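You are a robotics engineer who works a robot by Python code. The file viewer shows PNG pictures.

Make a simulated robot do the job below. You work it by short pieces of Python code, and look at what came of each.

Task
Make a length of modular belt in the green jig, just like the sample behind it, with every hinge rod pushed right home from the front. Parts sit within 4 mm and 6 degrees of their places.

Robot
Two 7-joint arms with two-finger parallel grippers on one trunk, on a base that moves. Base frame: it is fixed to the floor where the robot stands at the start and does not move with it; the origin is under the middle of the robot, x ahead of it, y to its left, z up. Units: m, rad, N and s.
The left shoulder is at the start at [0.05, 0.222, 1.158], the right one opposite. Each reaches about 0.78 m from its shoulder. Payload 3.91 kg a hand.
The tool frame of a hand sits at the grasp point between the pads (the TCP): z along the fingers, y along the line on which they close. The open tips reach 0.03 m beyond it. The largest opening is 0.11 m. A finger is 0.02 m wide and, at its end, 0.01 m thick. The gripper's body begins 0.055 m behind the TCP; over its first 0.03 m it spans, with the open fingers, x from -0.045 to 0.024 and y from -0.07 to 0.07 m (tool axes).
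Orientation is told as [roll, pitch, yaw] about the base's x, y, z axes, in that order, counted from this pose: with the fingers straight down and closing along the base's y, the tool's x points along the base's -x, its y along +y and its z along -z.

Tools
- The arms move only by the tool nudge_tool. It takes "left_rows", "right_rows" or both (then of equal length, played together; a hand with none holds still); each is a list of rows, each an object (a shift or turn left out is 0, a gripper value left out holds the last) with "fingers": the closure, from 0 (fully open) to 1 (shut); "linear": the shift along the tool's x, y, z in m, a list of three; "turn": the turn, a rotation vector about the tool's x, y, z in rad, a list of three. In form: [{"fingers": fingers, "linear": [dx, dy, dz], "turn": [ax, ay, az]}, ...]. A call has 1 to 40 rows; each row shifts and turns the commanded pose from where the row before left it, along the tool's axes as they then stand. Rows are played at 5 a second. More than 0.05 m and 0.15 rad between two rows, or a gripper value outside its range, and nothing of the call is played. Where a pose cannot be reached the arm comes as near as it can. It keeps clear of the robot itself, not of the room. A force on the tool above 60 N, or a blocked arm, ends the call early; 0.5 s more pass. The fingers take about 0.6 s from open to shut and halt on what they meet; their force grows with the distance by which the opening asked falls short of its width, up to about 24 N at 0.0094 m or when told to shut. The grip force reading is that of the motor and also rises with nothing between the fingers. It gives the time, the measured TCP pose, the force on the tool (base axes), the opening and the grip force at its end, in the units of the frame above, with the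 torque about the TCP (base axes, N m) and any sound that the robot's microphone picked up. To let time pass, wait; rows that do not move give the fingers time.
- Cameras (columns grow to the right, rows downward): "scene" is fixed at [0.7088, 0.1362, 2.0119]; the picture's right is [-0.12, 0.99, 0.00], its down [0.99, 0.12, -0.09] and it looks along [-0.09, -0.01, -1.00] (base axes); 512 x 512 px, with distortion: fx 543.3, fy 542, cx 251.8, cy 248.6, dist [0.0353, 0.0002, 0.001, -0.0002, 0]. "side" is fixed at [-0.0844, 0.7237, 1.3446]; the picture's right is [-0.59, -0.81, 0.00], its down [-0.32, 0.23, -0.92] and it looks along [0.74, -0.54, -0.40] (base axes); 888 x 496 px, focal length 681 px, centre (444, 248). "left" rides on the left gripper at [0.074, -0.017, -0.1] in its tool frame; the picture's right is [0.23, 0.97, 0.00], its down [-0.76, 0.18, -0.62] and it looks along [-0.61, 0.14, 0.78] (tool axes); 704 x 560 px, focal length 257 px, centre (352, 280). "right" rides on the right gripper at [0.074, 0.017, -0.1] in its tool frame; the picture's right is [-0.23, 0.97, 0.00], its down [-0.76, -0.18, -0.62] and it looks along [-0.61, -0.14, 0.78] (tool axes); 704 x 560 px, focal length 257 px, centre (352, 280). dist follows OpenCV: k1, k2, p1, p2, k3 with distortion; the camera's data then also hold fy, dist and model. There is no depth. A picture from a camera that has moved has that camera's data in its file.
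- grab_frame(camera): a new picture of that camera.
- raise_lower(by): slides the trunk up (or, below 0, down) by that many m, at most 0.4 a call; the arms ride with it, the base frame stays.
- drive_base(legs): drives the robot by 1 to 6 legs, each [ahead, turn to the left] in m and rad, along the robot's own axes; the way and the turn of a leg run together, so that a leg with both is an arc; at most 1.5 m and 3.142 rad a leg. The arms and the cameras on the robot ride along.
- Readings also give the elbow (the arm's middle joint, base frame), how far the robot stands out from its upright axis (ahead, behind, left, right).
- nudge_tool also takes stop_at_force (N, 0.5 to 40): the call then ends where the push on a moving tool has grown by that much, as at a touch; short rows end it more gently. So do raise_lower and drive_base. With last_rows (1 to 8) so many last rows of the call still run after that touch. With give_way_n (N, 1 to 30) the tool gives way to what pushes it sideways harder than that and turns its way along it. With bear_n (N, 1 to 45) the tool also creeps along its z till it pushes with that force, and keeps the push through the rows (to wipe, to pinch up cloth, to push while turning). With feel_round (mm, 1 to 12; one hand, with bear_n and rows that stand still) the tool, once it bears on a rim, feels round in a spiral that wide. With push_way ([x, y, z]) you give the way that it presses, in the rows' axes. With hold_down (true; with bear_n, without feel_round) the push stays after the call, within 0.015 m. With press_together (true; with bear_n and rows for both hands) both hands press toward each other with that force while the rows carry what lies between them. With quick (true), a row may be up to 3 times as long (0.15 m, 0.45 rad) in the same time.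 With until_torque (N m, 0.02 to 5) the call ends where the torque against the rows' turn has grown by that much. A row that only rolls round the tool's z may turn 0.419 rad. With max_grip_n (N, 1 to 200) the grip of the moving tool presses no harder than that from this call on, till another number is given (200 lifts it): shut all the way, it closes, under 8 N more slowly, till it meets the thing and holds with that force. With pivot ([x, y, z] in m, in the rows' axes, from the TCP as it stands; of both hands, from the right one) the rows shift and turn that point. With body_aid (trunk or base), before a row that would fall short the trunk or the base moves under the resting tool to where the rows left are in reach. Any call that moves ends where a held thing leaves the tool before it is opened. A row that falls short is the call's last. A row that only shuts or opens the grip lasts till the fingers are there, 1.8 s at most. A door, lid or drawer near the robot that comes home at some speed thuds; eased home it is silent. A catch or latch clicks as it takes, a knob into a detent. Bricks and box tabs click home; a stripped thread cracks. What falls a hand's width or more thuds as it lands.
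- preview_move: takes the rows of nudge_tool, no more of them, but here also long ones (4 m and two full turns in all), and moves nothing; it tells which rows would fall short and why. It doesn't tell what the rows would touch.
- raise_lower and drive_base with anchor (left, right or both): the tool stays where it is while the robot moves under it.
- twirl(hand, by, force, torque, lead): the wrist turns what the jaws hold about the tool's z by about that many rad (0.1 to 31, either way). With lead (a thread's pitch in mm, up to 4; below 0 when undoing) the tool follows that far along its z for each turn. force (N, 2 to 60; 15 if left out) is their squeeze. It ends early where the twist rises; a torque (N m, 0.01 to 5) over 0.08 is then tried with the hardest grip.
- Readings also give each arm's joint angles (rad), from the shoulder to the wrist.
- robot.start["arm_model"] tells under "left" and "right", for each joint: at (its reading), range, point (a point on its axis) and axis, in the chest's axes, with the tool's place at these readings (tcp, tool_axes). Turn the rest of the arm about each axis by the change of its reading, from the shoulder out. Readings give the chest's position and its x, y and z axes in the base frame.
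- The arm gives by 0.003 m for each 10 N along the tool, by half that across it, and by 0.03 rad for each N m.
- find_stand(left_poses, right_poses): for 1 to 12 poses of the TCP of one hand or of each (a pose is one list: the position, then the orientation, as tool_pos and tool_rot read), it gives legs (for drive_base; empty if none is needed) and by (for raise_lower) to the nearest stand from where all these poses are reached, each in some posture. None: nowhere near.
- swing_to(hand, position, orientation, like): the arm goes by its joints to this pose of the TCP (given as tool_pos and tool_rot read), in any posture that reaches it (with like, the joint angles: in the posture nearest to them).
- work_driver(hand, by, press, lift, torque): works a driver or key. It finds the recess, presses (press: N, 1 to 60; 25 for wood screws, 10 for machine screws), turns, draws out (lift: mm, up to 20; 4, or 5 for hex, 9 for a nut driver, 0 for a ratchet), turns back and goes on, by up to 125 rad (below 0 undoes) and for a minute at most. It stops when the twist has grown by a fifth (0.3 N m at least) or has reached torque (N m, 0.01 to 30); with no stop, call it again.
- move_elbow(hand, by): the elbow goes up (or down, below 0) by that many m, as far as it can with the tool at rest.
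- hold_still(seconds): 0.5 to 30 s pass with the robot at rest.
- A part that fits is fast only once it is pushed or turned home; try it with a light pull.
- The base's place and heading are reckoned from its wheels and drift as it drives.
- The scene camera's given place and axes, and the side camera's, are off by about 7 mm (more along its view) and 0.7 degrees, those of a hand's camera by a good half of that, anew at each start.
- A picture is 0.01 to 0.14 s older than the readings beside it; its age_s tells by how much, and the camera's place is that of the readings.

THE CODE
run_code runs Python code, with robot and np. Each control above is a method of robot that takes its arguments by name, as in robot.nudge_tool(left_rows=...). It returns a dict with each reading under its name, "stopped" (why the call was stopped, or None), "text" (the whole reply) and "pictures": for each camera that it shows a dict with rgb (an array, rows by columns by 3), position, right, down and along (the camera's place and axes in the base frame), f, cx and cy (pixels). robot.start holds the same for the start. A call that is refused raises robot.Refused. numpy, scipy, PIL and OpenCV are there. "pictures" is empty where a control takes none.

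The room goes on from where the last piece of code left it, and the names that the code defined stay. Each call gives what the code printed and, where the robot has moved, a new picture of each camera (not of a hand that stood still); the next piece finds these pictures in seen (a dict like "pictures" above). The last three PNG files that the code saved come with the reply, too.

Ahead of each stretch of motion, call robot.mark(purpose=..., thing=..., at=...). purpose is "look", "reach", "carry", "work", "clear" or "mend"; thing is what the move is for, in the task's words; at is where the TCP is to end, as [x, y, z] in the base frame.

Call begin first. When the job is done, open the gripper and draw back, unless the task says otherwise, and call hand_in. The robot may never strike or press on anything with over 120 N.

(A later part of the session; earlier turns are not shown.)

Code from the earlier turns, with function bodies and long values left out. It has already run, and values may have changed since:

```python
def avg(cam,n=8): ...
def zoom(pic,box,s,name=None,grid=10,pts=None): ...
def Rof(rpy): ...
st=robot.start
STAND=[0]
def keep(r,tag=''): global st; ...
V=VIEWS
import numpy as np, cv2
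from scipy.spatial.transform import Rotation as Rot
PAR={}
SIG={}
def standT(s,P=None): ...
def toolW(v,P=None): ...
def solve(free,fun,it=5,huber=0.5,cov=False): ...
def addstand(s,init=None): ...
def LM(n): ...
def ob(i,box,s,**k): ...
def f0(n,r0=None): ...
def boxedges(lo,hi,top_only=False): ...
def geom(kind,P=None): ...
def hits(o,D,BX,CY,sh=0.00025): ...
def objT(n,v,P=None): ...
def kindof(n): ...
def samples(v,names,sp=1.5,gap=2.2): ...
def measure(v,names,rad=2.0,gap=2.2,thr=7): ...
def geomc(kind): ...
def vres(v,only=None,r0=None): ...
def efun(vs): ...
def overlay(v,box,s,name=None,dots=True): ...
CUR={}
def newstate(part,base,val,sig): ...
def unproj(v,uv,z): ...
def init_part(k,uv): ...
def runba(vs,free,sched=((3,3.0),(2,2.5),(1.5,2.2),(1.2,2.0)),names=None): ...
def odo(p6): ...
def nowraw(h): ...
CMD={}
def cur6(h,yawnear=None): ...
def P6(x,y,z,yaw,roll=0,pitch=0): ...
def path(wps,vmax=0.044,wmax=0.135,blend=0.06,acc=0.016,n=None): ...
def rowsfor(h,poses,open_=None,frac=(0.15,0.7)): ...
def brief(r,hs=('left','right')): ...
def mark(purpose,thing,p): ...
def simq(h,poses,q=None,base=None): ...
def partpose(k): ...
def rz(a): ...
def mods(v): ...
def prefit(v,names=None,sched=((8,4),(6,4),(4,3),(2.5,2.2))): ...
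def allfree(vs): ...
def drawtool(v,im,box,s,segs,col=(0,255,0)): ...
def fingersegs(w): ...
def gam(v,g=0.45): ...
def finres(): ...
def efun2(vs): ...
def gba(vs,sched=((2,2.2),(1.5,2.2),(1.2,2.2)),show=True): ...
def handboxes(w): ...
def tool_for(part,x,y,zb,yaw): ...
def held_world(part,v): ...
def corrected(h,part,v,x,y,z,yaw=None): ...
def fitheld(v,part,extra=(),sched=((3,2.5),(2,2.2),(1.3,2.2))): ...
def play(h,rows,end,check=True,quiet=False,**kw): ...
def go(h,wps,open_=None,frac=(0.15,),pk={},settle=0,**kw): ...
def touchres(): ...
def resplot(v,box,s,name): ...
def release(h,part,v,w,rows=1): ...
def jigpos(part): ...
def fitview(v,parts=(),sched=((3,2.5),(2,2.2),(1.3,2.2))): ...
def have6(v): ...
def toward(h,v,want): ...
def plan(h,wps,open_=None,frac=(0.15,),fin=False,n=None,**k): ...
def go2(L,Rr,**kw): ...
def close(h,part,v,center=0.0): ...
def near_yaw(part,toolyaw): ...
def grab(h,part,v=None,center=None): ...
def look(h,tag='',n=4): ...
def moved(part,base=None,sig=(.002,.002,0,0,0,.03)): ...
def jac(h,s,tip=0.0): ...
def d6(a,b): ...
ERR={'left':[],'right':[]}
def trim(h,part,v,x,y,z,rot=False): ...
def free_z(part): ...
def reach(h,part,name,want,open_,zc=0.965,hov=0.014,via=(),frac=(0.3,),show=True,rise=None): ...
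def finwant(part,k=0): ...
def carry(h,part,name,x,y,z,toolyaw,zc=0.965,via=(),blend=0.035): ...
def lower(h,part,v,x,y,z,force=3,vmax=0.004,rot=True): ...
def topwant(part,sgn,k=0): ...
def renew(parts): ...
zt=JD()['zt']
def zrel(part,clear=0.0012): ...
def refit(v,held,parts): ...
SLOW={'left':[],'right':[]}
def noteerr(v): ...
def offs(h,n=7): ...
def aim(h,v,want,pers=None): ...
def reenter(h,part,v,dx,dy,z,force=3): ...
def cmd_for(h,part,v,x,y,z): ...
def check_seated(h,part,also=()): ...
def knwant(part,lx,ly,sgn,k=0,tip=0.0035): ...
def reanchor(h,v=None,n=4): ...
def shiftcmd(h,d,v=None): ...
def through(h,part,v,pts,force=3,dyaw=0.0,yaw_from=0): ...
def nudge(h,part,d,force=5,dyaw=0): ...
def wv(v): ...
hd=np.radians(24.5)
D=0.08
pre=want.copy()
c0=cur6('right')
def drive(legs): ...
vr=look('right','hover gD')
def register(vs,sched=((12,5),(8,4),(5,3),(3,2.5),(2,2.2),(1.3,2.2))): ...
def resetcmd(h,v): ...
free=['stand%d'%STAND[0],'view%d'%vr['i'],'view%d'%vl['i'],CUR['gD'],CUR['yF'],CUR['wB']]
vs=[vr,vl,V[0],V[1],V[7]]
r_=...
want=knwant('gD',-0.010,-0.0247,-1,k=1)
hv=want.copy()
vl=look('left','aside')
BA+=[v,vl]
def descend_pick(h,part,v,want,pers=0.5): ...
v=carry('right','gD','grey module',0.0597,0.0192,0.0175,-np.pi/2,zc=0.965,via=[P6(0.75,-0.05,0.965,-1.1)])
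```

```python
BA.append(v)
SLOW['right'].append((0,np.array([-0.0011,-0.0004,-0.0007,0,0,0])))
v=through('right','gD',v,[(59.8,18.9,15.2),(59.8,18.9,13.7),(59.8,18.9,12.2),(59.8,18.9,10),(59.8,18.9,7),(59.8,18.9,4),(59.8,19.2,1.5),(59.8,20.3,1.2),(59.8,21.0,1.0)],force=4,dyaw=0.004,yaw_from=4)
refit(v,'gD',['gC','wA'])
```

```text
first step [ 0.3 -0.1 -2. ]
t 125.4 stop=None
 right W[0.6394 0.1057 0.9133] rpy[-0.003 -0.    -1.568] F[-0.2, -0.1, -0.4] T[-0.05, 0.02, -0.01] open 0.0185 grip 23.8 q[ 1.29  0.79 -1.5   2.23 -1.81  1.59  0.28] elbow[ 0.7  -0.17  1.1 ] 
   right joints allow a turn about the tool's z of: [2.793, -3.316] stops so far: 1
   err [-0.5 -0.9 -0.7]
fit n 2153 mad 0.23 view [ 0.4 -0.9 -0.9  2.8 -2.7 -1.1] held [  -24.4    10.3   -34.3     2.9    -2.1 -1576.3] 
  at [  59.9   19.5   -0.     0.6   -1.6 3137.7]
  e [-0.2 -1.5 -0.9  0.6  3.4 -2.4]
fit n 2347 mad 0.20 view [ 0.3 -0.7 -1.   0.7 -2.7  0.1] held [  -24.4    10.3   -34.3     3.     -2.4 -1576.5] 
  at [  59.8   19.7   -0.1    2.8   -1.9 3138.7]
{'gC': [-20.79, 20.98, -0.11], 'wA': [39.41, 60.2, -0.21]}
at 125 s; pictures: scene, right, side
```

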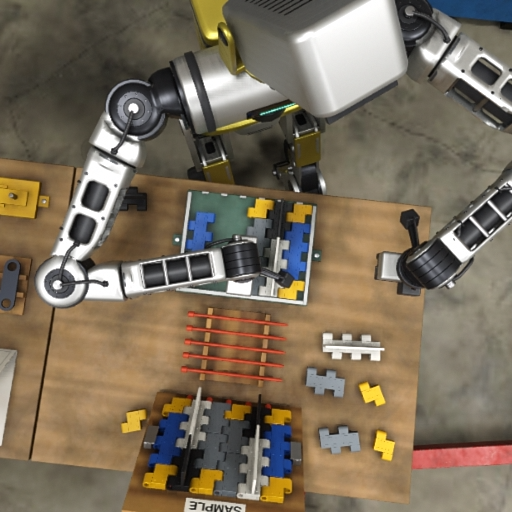

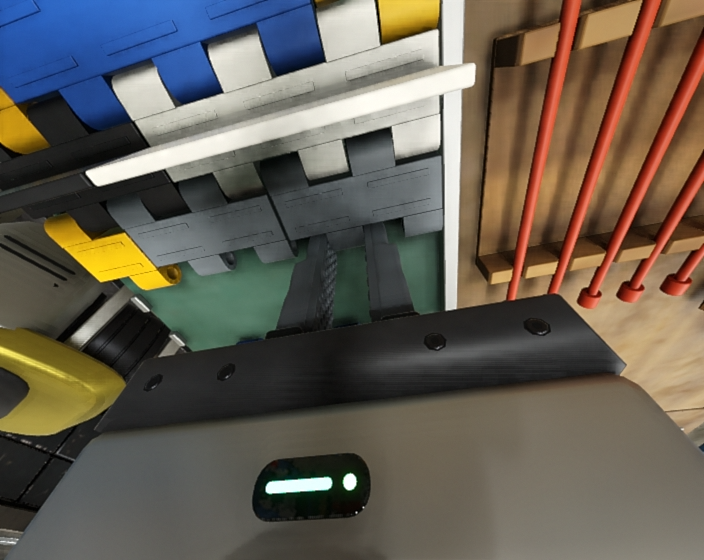

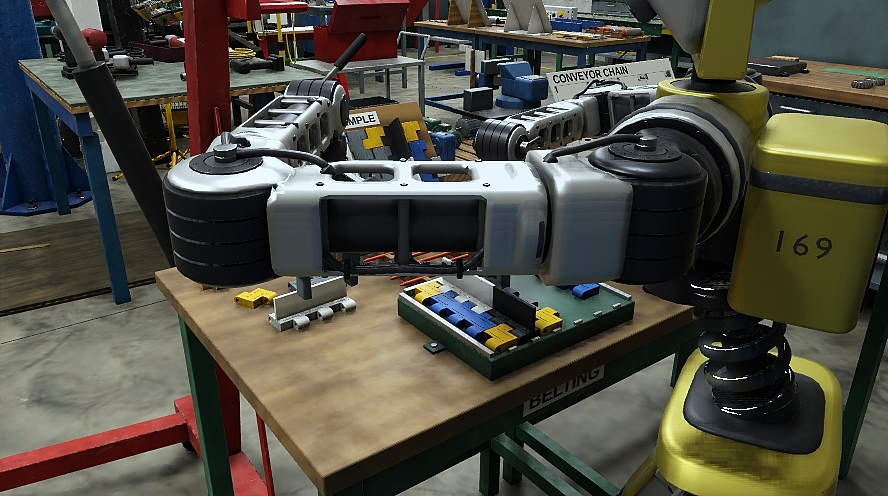

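```python
v=nudge('right','gD',(-0.2,1.2,0.3)); BA.append(v)
mark('clear','grey module',cur6('right')+[0,0,0.05,0,0,0])
release('right','gD',v,0.029)
v=check_seated('right','gD',['gC','wA','yE']); BA.append(v)
c,a=partpose('yF'); print(c,a)
def leanpose(tipxy,tipz,yaw,roll,pitch):
    R=Rof([roll,pitch,yaw]); p=np.r_[tipxy,tipz]-0.03*R[:,2]; return np.r_[p,roll,pitch,yaw]
def body_pts(p6,w):
    R=Rof(p6[3:]); hy=0.07 if w>0.06 else 0.062
    B=[[x,y,z] for x in(-0.045,0.024) for y in(-hy,hy) for z in(-0.055,-0.085)]+[[0.052*np.cos(t),0.06*np.sin(t),z] for t in np.arange(0,6.28,0.5) for z in(-0.11,-0.15,-0.2,-0.24)]
    return np.array(B)@R.T+p6[:3]
def boardgap(p6,w):
    X=body_pts(p6,w); n=np.array([-0.819,0,0.574]); s=np.array([0.574,0,0.819]); d=X-[0.91,0,0.858]
    dn=np.maximum(np.maximum(d@n-0.018,-d@n-0.2),0); ds=np.maximum(np.maximum(-d@s,d@s-0.27),0); dy=np.maximum(np.maximum(-0.04-X[:,1],X[:,1]-0.26),0)
    return np.sqrt(dn**2+ds**2+dy**2).min()
Rs,ts=standT(STAND[0]); C=np.array(st['chest axes']).T; sh=Rs@(C@[0.05,-0.2222,0]+st['chest position'])+ts; print('shoulder',sh)
yaw=a+np.pi/2-2*np.pi
for nm,off,w in(('knuckle',(0.010,-0.0247),0.029),('ends',(0,0),0.051)):
  for pit in(-12,-18,-25):
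    for ro in(0,-5,-8):
        p6=leanpose(c+rz(a)@off,zt+0.005,yaw,np.radians(ro),np.radians(pit)); R=Rof(p6[3:]); wr=p6[:3]-0.19*R[:,2]
        print(nm,pit,ro,'wrist',wr.round(3),'dist %.3f'%np.linalg.norm(wr-sh),'gap %.3f'%boardgap(p6,w))
```

```text
None [0.1, -0.2, -0.8]
fit n 1817 mad 0.19 view [ 1.1 -0.9 -0.3 -0.5 -2.6  0.1] held [  -24.4    10.3   -34.3     2.     -1.9 -1575.6] 
  at [  59.8   20.9   -0.2    4.1   -1.2 3139.8]
  e [-0.2 -1.2 -1.3 -3.8  3.2 -1. ]
t 126.5 stop=None
 right W[0.6391 0.1078 0.9142] rpy[-0.003 -0.001 -1.568] F[-0.1, 0.9, 1.0] T[-0.02, 0.0, 0.02] open 0.0293 grip 0.1 q[ 1.29  0.78 -1.5   2.22 -1.81  1.59  0.29] elbow[ 0.7  -0.16  1.1 ] 
   right joints allow a turn about the tool's z of: [2.793, -3.316] stops so far: 1
fit n 2297 mad 0.26 view [-0.   0.  -1.3  3.  -4.3 -3.5]
   gD [59.56 20.75  0.    0.    0.   -0.3 ] sd [0.03 0.03 0.   0.   0.   1.1 ] n 286
fit n 2265 mad 0.24 view [-0.   0.  -1.4  3.2 -3.4 -3.7]
   gD [59.59 20.64 -0.39 -0.13  0.47 -0.12] sd [0.04 0.08 0.11 3.81 4.86 2.02] n 279
fit n 2360 mad 0.23 view [ 0.1  0.2 -1.3  1.6 -3.4 -1.6]
   gD [59.57 20.88  0.    0.    0.   -0.19] sd [0.04 0.04 0.   0.   0.   1.2 ] n 267
   gC [-20.86  20.74   0.     0.     0.    -0.2 ] sd [0.05 0.04 0.   0.   0.   1.35] n 240
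   wA [39.36 60.33  0.    0.    0.   -0.02] sd [0.03 0.02 0.   0.   0.   0.41] n 760
   yE [-80.68  18.96   0.     0.     0.     0.39] sd [0.07 0.06 0.   0.   0.   3.03] n 172
[ 0.9723 -0.0794] 0.27219056256605245
shoulder [ 0.4245 -0.085   1.1649]
knuckle -12 0 wrist [ 1.001 -0.145  1.069] dist 0.587 gap 0.018
knuckle -12 -5 wrist [ 0.982 -0.15   1.068] dist 0.570 gap 0.022
knuckle -12 -8 wrist [ 0.971 -0.152  1.067] dist 0.560 gap 0.023
knuckle -18 0 wrist [ 1.007 -0.166  1.063] dist 0.597 gap 0.028
knuckle -18 -5 wrist [ 0.988 -0.171  1.062] dist 0.579 gap 0.031
knuckle -18 -8 wrist [ 0.977 -0.174  1.061] dist 0.569 gap 0.034
knuckle -25 0 wrist [ 1.014 -0.19   1.053] dist 0.609 gap 0.039
knuckle -25 -5 wrist [ 0.995 -0.195  1.052] dist 0.592 gap 0.043
knuckle -25 -8 wrist [ 0.984 -0.197  1.051] dist 0.582 gap 0.046
ends -12 0 wrist [ 0.985 -0.123  1.069] dist 0.570 gap 0.000
ends -12 -5 wrist [ 0.966 -0.128  1.068] dist 0.552 gap 0.000
ends -12 -8 wrist [ 0.955 -0.131  1.067] dist 0.541 gap 0.002
ends -18 0 wrist [ 0.991 -0.145  1.063] dist 0.578 gap 0.007
ends -18 -5 wrist [ 0.972 -0.15   1.062] dist 0.561 gap 0.010
ends -18 -8 wrist [ 0.961 -0.152  1.061] dist 0.551 gap 0.012
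ends -25 0 wrist [ 0.997 -0.169  1.053] dist 0.590 gap 0.018
ends -25 -5 wrist [ 0.979 -0.174  1.052] dist 0.572 gap 0.022
ends -25 -8 wrist [ 0.968 -0.176  1.051] dist 0.562 gap 0.025
at 127 s; pictures: scene, right, side
```

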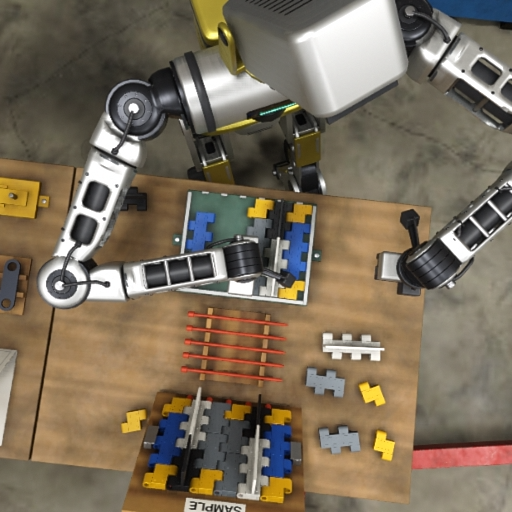

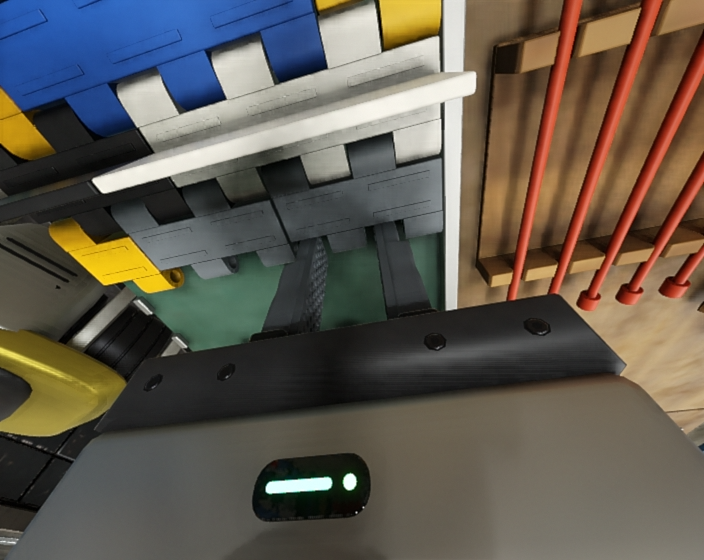

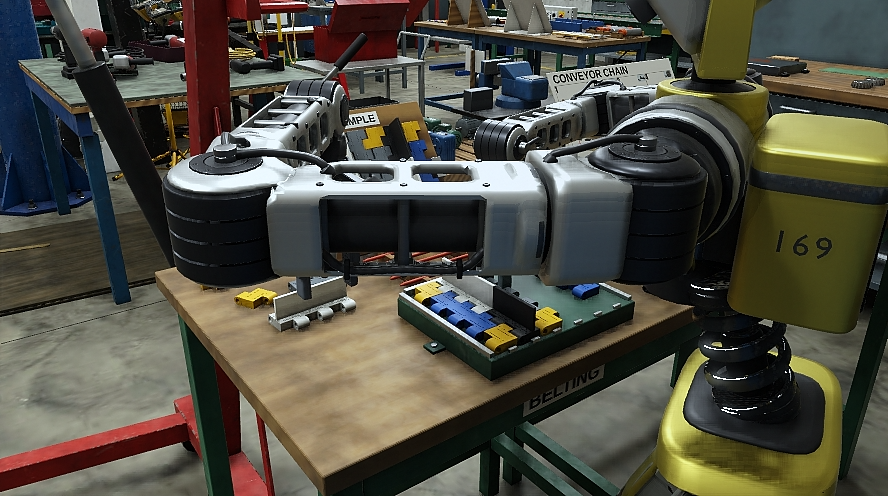

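```python
import inspect
a=avg('scene',6); b=avg('side',6)
zoom(a,(60,100,460,440),2.6,'a.png',grid=50); zoom(b,(250,130,750,450),2.2,'b.png',grid=50)
overlay(V[-1],(0,0,704,560),1.5,'c.png',dots=False)
print(V[-1]['cam'],V[-1]['tag'])
```

```text
right released gD
at 127 s; pictures: a.png, b.png, c.png
```

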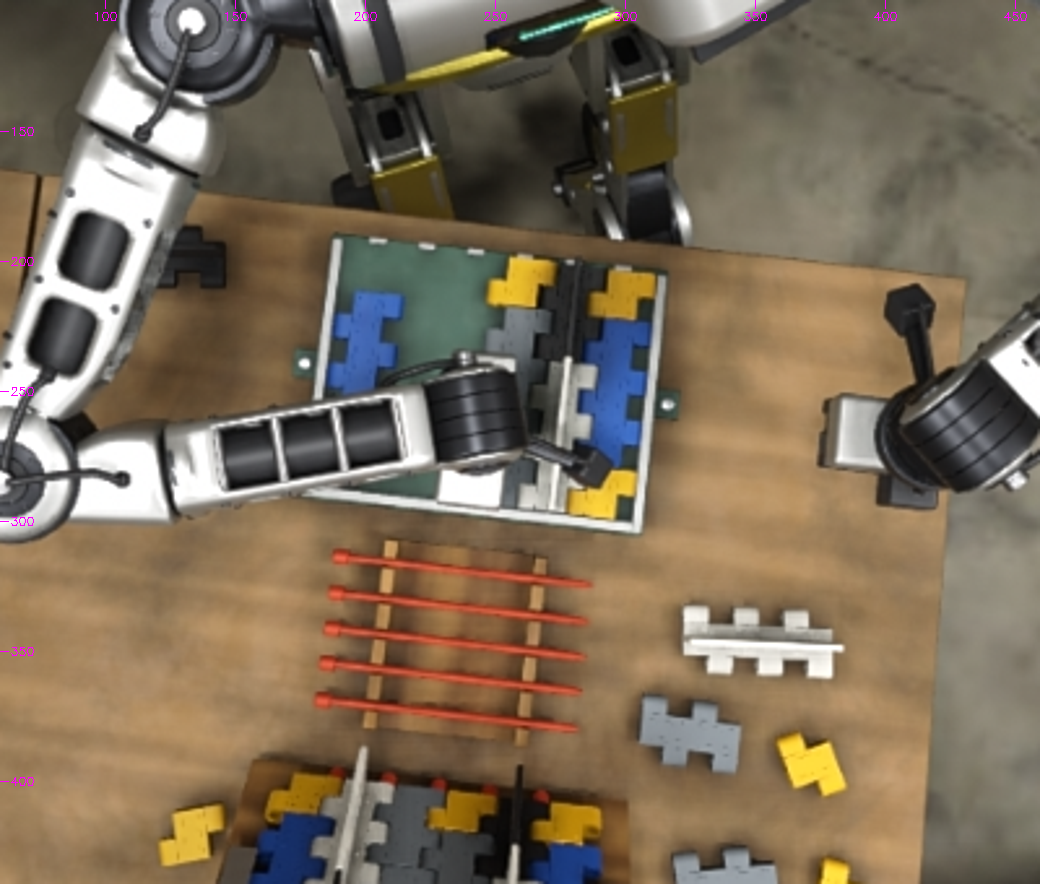

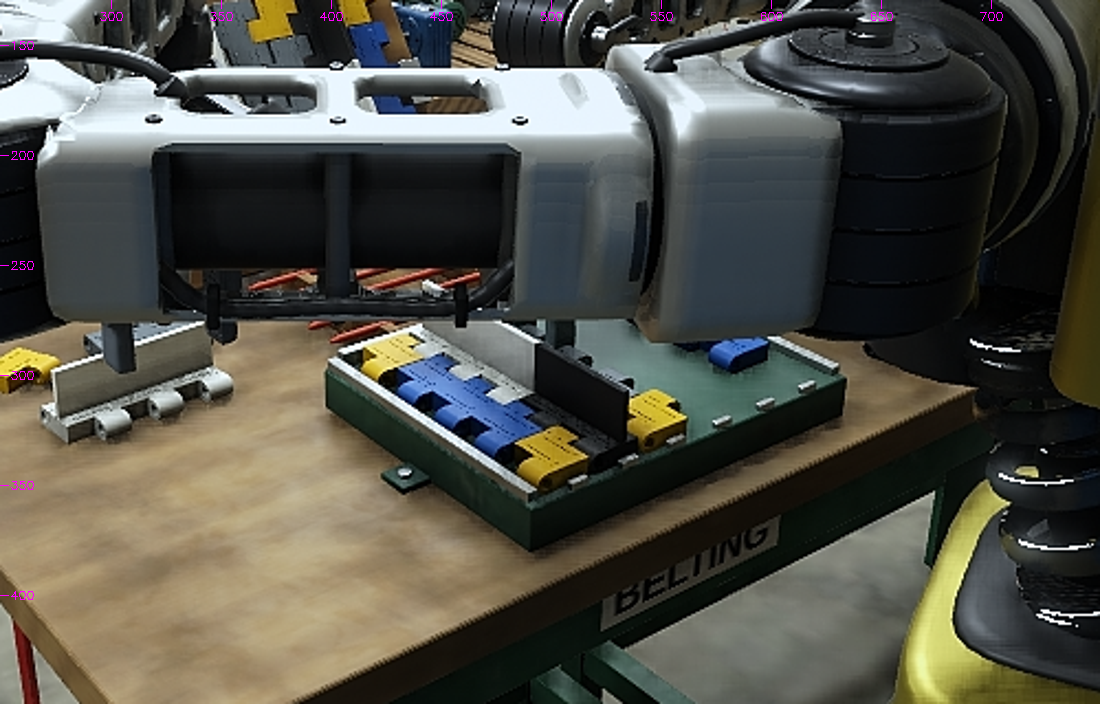

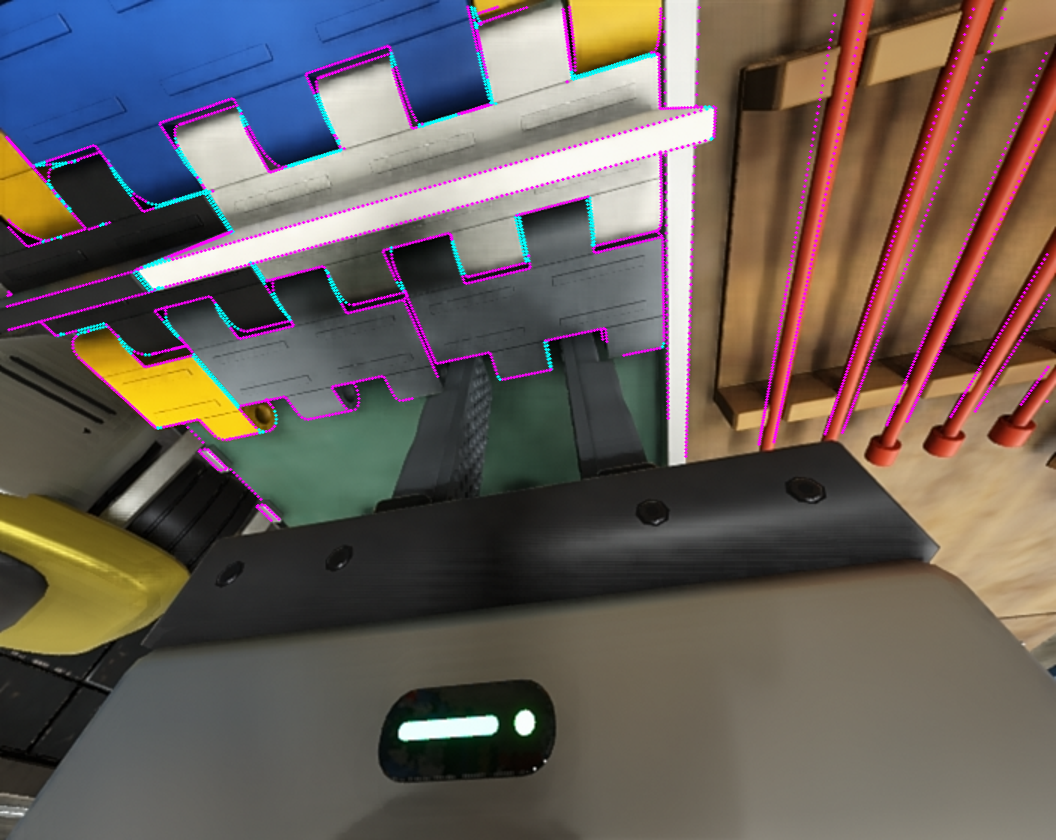

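```python
h='right'; part='yF'
c,a=partpose(part); yaw=a+np.pi/2-2*np.pi
kn=c+rz(a)@[0.010,-0.0247]
sh=np.array([0.4245,-0.085,1.165])
for roll in (0,-3,-5,-8):
  for pitch in (-6,-9,-12,-15):
    w=leanpose(kn,zt+0.005,yaw,np.radians(roll),np.radians(pitch))
    wr=w[:3]-0.19*Rof(w[3:])[:,2]
    print(roll,pitch,w[:3].round(4),'wd %.3f'%np.linalg.norm(wr-sh),'gap %.3f'%boardgap(w,0.029))
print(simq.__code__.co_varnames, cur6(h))
```

```text
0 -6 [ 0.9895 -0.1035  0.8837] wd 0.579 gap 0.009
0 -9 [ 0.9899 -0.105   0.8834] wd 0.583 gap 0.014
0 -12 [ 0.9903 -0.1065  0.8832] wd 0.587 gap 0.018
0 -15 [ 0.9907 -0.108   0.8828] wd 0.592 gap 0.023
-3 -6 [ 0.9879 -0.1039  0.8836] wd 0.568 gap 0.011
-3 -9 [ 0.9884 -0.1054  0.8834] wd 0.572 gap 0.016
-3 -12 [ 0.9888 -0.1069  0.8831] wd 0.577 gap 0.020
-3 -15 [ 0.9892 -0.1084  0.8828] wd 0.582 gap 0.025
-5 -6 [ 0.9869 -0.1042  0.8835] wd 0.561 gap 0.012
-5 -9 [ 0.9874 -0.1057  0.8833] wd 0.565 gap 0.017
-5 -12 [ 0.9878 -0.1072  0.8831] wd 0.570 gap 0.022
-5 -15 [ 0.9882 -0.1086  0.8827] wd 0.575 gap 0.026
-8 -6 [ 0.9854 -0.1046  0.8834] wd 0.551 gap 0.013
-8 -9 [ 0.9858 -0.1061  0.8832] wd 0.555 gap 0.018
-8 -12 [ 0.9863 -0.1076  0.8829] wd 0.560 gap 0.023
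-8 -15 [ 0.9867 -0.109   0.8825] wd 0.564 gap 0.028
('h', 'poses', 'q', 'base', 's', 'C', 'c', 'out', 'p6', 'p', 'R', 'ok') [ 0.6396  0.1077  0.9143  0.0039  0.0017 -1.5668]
at 127 s; pictures: none, as the robot has not moved
```

```python
want=leanpose(kn,zt+0.0052,yaw,np.radians(-4.5),np.radians(-11.5))
c0=cur6(h,-np.pi/2); up=c0.copy(); up[2]=0.972
via=P6(0.80,-0.075,0.985,np.radians(-190),np.radians(-2),np.radians(-5))
ax=-Rof(want[3:])[:,2]
ov=want.copy(); ov[:3]+=ax*0.06; ov[:2]+=[-0.012,-0.008]
hv=want.copy(); hv[2]+=0.016
wps=[up,via,ov,hv]
ps=path([c0]+wps,blend=0.035)
print(len(ps)); 
for p in ps: print(p[:3].round(3),np.degrees(p[3:]).round(0),'gap %.3f'%boardgap(p,0.029),'wd %.3f'%np.linalg.norm(p[:3]-0.19*Rof(p[3:])[:,2]-sh))
rows,end=rowsfor(h,ps)
print(robot.preview_move(right_rows=rows)['text'])
o=simq(h,ps); print(o[-1] if isinstance(o,list) else o)
```

```text
26
[0.64  0.108 0.927] [  0.   0. -90.] gap 0.225 wd 0.292
[0.64  0.107 0.955] [  0.   0. -90.] gap 0.239 wd 0.289
[0.651 0.094 0.973] [  0.  -0. -97.] gap 0.238 wd 0.290
[0.663 0.081 0.974] [  -0.   -1. -105.] gap 0.228 wd 0.293
[0.675 0.067 0.975] [  -0.   -1. -112.] gap 0.217 wd 0.297
[0.687 0.053 0.976] [  -0.   -1. -120.] gap 0.208 wd 0.302
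[0.699 0.04  0.977] [  -1.   -2. -127.] gap 0.200 wd 0.308
[0.711 0.026 0.978] [  -1.   -2. -135.] gap 0.192 wd 0.315
[0.723 0.012 0.979] [  -1.   -3. -142.] gap 0.186 wd 0.323
[ 0.735 -0.001  0.98 ] [  -1.   -3. -150.] gap 0.180 wd 0.332
[ 0.747 -0.015  0.981] [  -1.   -3. -157.] gap 0.176 wd 0.342
[ 0.759 -0.029  0.982] [  -1.   -4. -165.] gap 0.176 wd 0.352
[ 0.771 -0.042  0.983] [  -2.   -4. -172.] gap 0.178 wd 0.363
[ 0.783 -0.056  0.984] [  -2.   -4. -180.] gap 0.167 wd 0.374
[ 0.796 -0.069  0.984] [  -2.   -5. -187.] gap 0.150 wd 0.387
[ 0.812 -0.079  0.982] [  -2.   -5. -195.] gap 0.129 wd 0.404
[ 0.832 -0.085  0.977] [  -2.   -6. -202.] gap 0.104 wd 0.424
[ 0.853 -0.091  0.972] [  -3.   -7. -209.] gap 0.081 wd 0.444
[ 0.873 -0.097  0.967] [  -3.   -8. -217.] gap 0.063 wd 0.464
[ 0.893 -0.103  0.962] [  -3.   -8. -224.] gap 0.055 wd 0.483
[ 0.913 -0.109  0.957] [  -4.   -9. -232.] gap 0.054 wd 0.502
[ 0.934 -0.115  0.952] [  -4.  -10. -239.] gap 0.032 wd 0.519
[ 0.954 -0.121  0.947] [  -4.  -11. -247.] gap 0.028 wd 0.537
[ 0.976 -0.122  0.931] [  -4.  -11. -254.] gap 0.034 wd 0.555
[ 0.985 -0.111  0.909] [  -4.  -12. -254.] gap 0.025 wd 0.565
[ 0.988 -0.107  0.899] [  -4.  -12. -254.] gap 0.020 wd 0.568
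every row is in reach
(array([ 1.3233,  0.8397, -1.3341,  0.6412, -1.5036,  1.4041,  1.4939]), True)
at 127 s; pictures: scene, side
```

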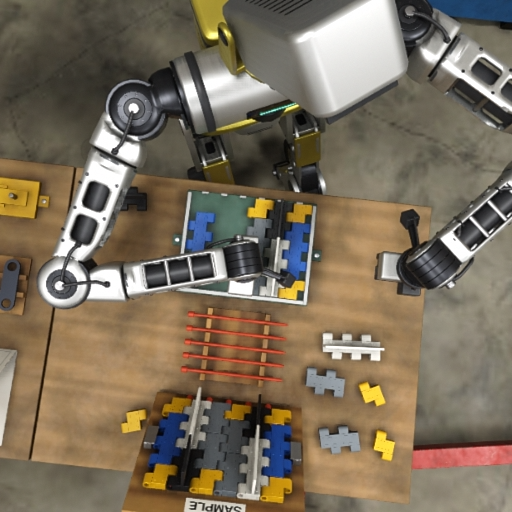

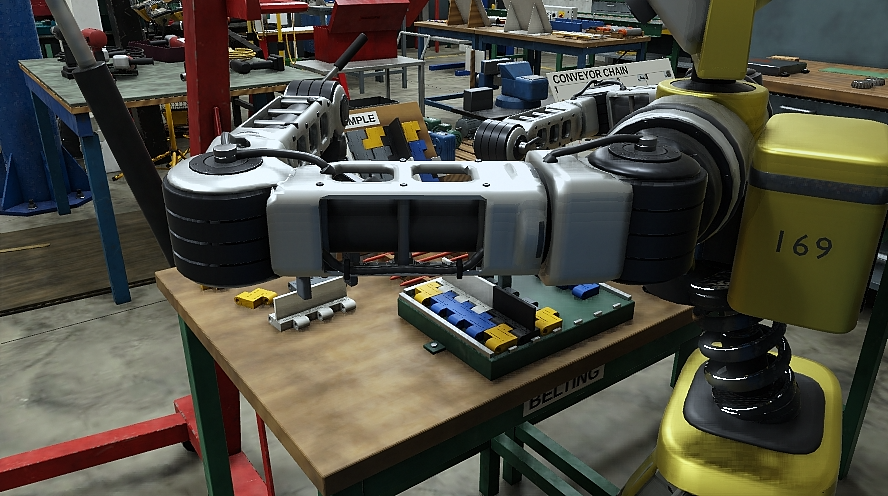

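```python
hv[2]=want[2]+0.019
mark('reach','yellow module',want)
r=go(h,[up,via,ov,hv],pk=dict(blend=0.035,fin=True))
v=look(h,'hover '+part); print(prefit(v,sched=((8,4),(5,3),(3,2.5)))); 
overlay(v,(0,0,704,560),1.6,'a.png')
```

```text
t 132.6 stop=None
 right W[ 0.9874 -0.1058  0.9033] rpy[-0.076 -0.202  1.843] F[0.2, 0.2, 0.1] T[0.01, 0.0, 0.04] open 0.0293 grip 0.0 q[ 1.3   0.84 -1.25  0.65 -1.57  1.43  1.5 ] elbow[ 0.69 -0.18  1.11] 
   right joints allow a turn about the tool's z of: [1.396, -4.363] stops so far: 1
   err [-0.6  1.1  1. ]
[ 0.0011 -0.0023  0.      0.0004  0.0017  0.0018]
at 133 s; pictures: scene, right, side, a.png
```

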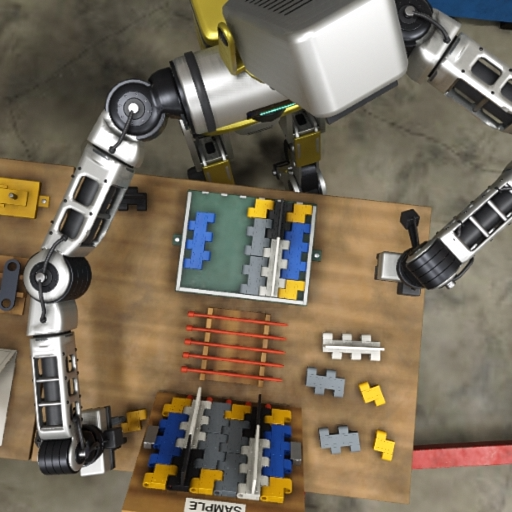

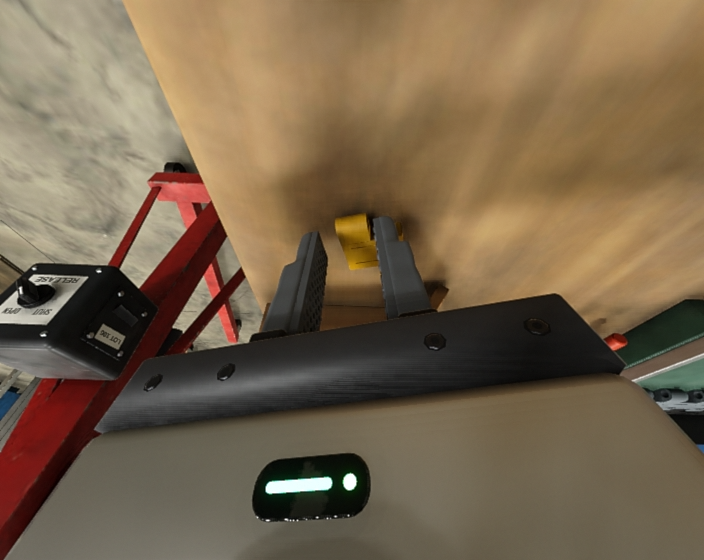

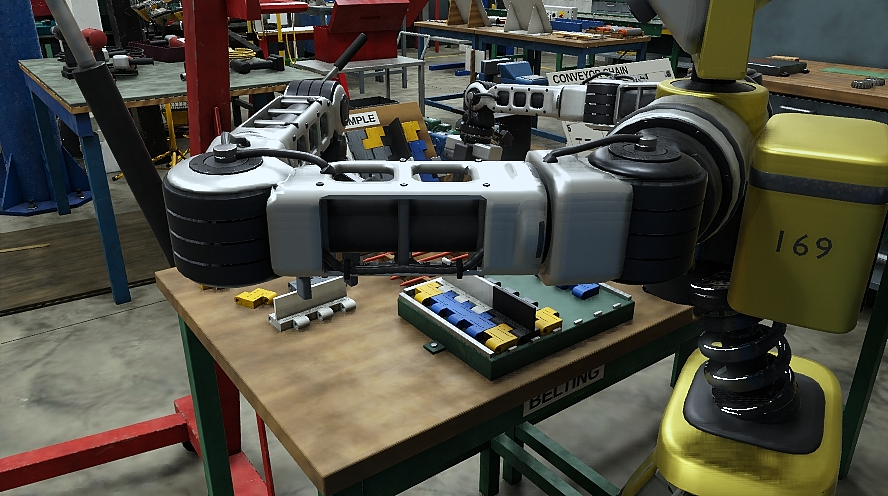

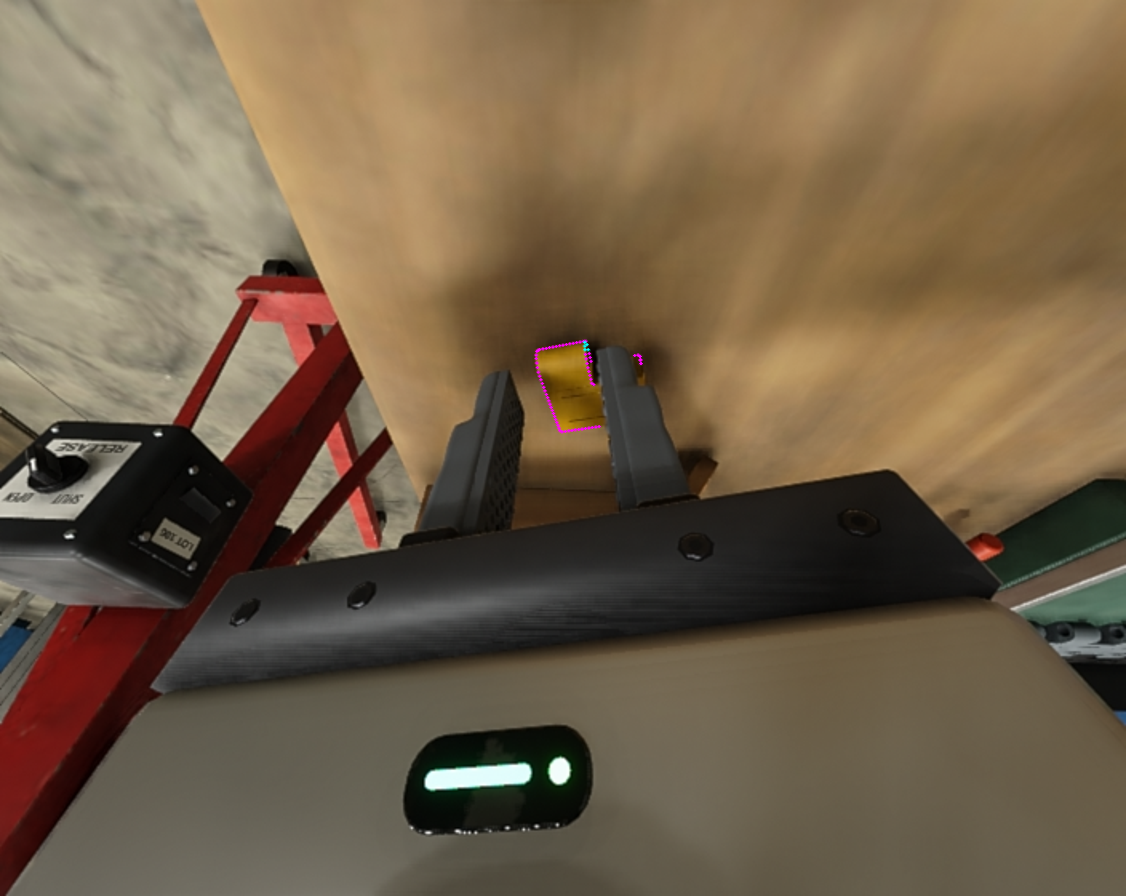

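```python
print(SIG[CUR[part]],SIG['view%d'%v['i']])
SIG[CUR[part]][[0,1,5]]=[.004,.004,.1]
fitview(v,[part]); print('e',(noteerr(v)*1000).round(1))
c,a=partpose(part); print(c,np.degrees(a))
overlay(v,(280,170,460,320),6,'a.png')
yaw=a+np.pi/2-2*np.pi; kn=c+rz(a)@[0.010,-0.0247]
want=leanpose(kn,zt+0.0052,yaw,np.radians(-4.5),np.radians(-11.5))
print(((want-have6(v))*1000).round(1))
```

```text
[0.01 0.01 0.   0.   0.   0.2 ] [0.0005 0.0005 0.0005 0.001  0.001  0.001 ]
fit n 100 mad 0.20 view [ 0.  -0.1 -0.2  0.  -0.   0. ]
   yF [ 381.3  -187.32    0.      0.      0.     15.33] sd [0.51 0.6  0.   0.   0.   6.46] n 100
e [-0.4  1.8  0.8  0.4  1.7  0.5]
[ 0.9713 -0.0773] 15.327927835234902
[   -0.8     0.2   -19.8    -1.6     0.9 -6288.1]
at 133 s; pictures: a.png
```

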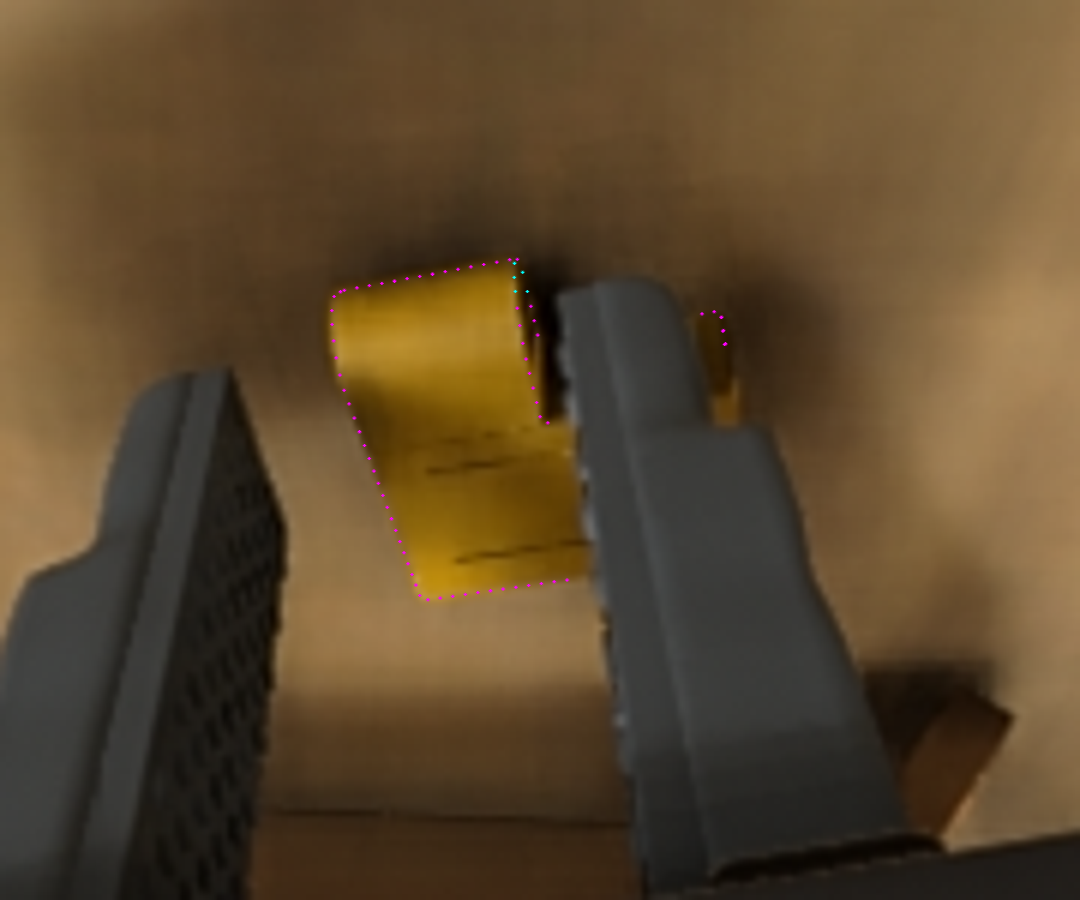

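```python
v=descend_pick(h,part,v,want)
overlay(v,(280,170,460,320),6,'a.png')
```

```text
corr [ -0.9   1.4 -19.2  -0.8   0.4  -4.9]
t 134.1 stop=None
 right W[ 0.9858 -0.105   0.8828] rpy[-0.076 -0.202  1.843] F[-0.3, -0.3, 0.0] T[-0.06, 0.0, 0.02] open 0.0293 grip 0.1 q[ 1.26  0.82 -1.25  0.63 -1.56  1.4   1.48] elbow[ 0.69 -0.18  1.1 ] 
   right joints allow a turn about the tool's z of: [1.396, -4.363] stops so far: 1
   err [-1.3  0.5 -0.4]
fit n 105 mad 0.19 view [ 0.  -0.   0.4  0.2  0.  -0. ]
   yF [ 380.63 -188.22    0.      0.      0.     15.34] sd [0.5  0.6  0.   0.   0.   4.81] n 105
tool-want [-1.   0.2 -0.5  1.8 -1.1  4.8] e [-1.3  0.8 -0.3  0.8  2.8  5.6]
at 134 s; pictures: scene, right, side, a.png
```

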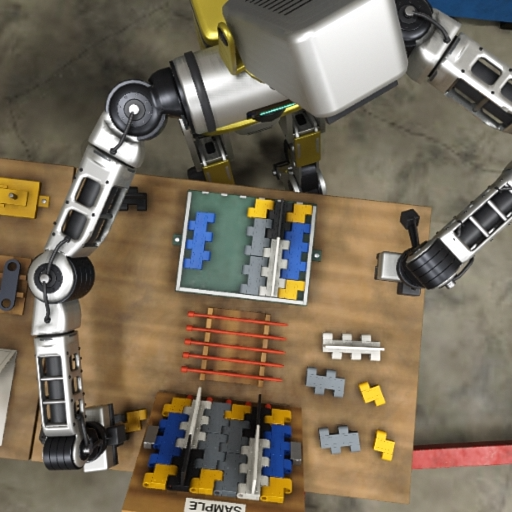

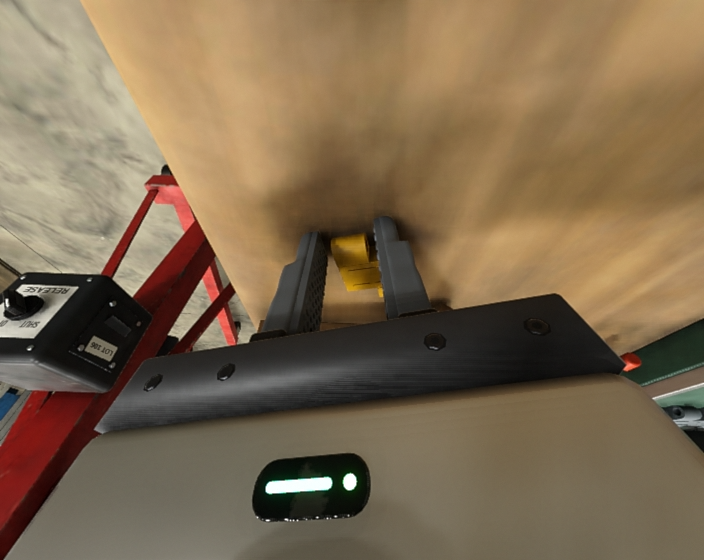

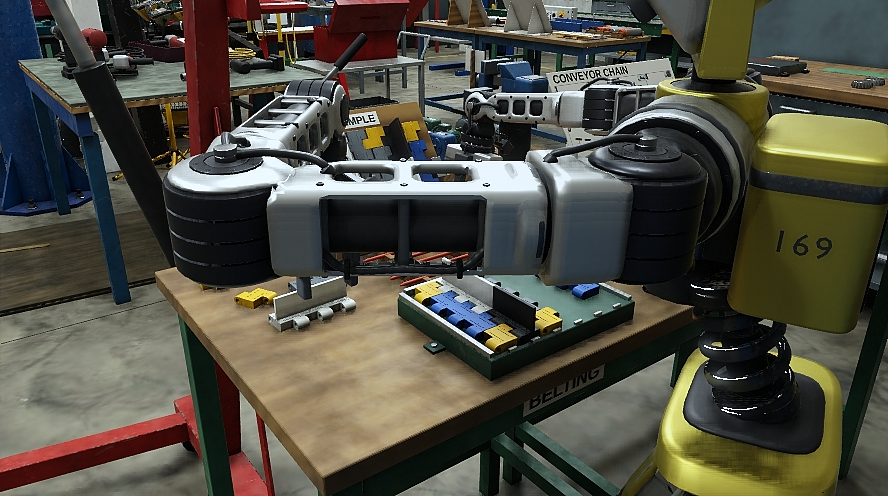

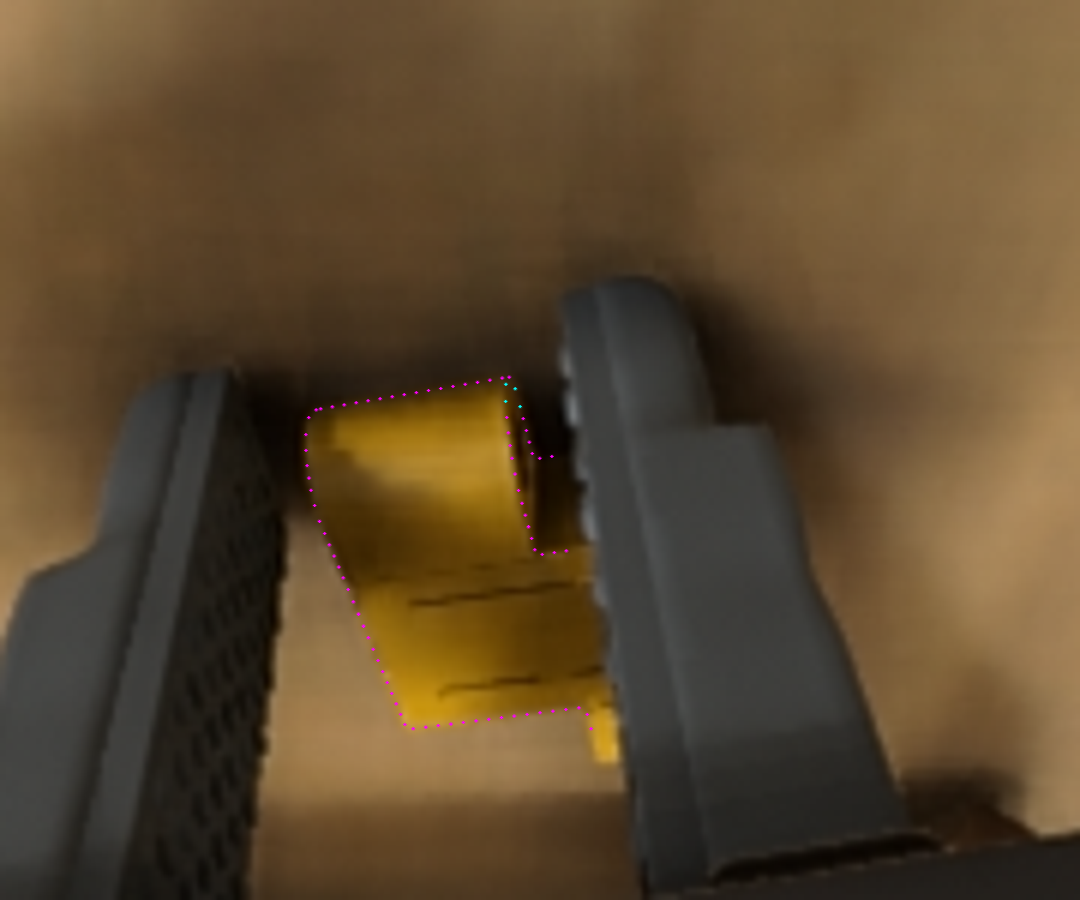

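```python
r=close(h,part,v,center=0.010)
n=CUR[part]; SIG[n][:]=[.001,.0005,.001,.02,.05,.01]
v=look(h,'gripped '+part); fitheld(v,part)
overlay(v,(280,170,460,320),6,'a.png')
```

```text
t 134.6 stop=None
 right W[ 0.9857 -0.1049  0.883 ] rpy[-0.076 -0.202  1.843] F[0.0, 0.7, 1.5] T[0.0, 0.06, -0.01] open 0.0189 grip 24.2 q[ 1.26  0.82 -1.25  0.63 -1.56  1.4   1.48] elbow[ 0.69 -0.18  1.1 ] 
   right joints allow a turn about the tool's z of: [1.396, -4.363] stops so far: 1
held [   22.1    10.    -38.6  -202.1    75.9 -1570.8]
fit n 46 mad 0.18 view [0. 0. 0. 0. 0. 0.] held [   22.6    10.7   -38.8  -204.     39.2 -1571. ] 
  at [ 380.2 -187.7  -30.4   -2.1  -36.6  264.5]
at 135 s; pictures: scene, right, side, a.png
```

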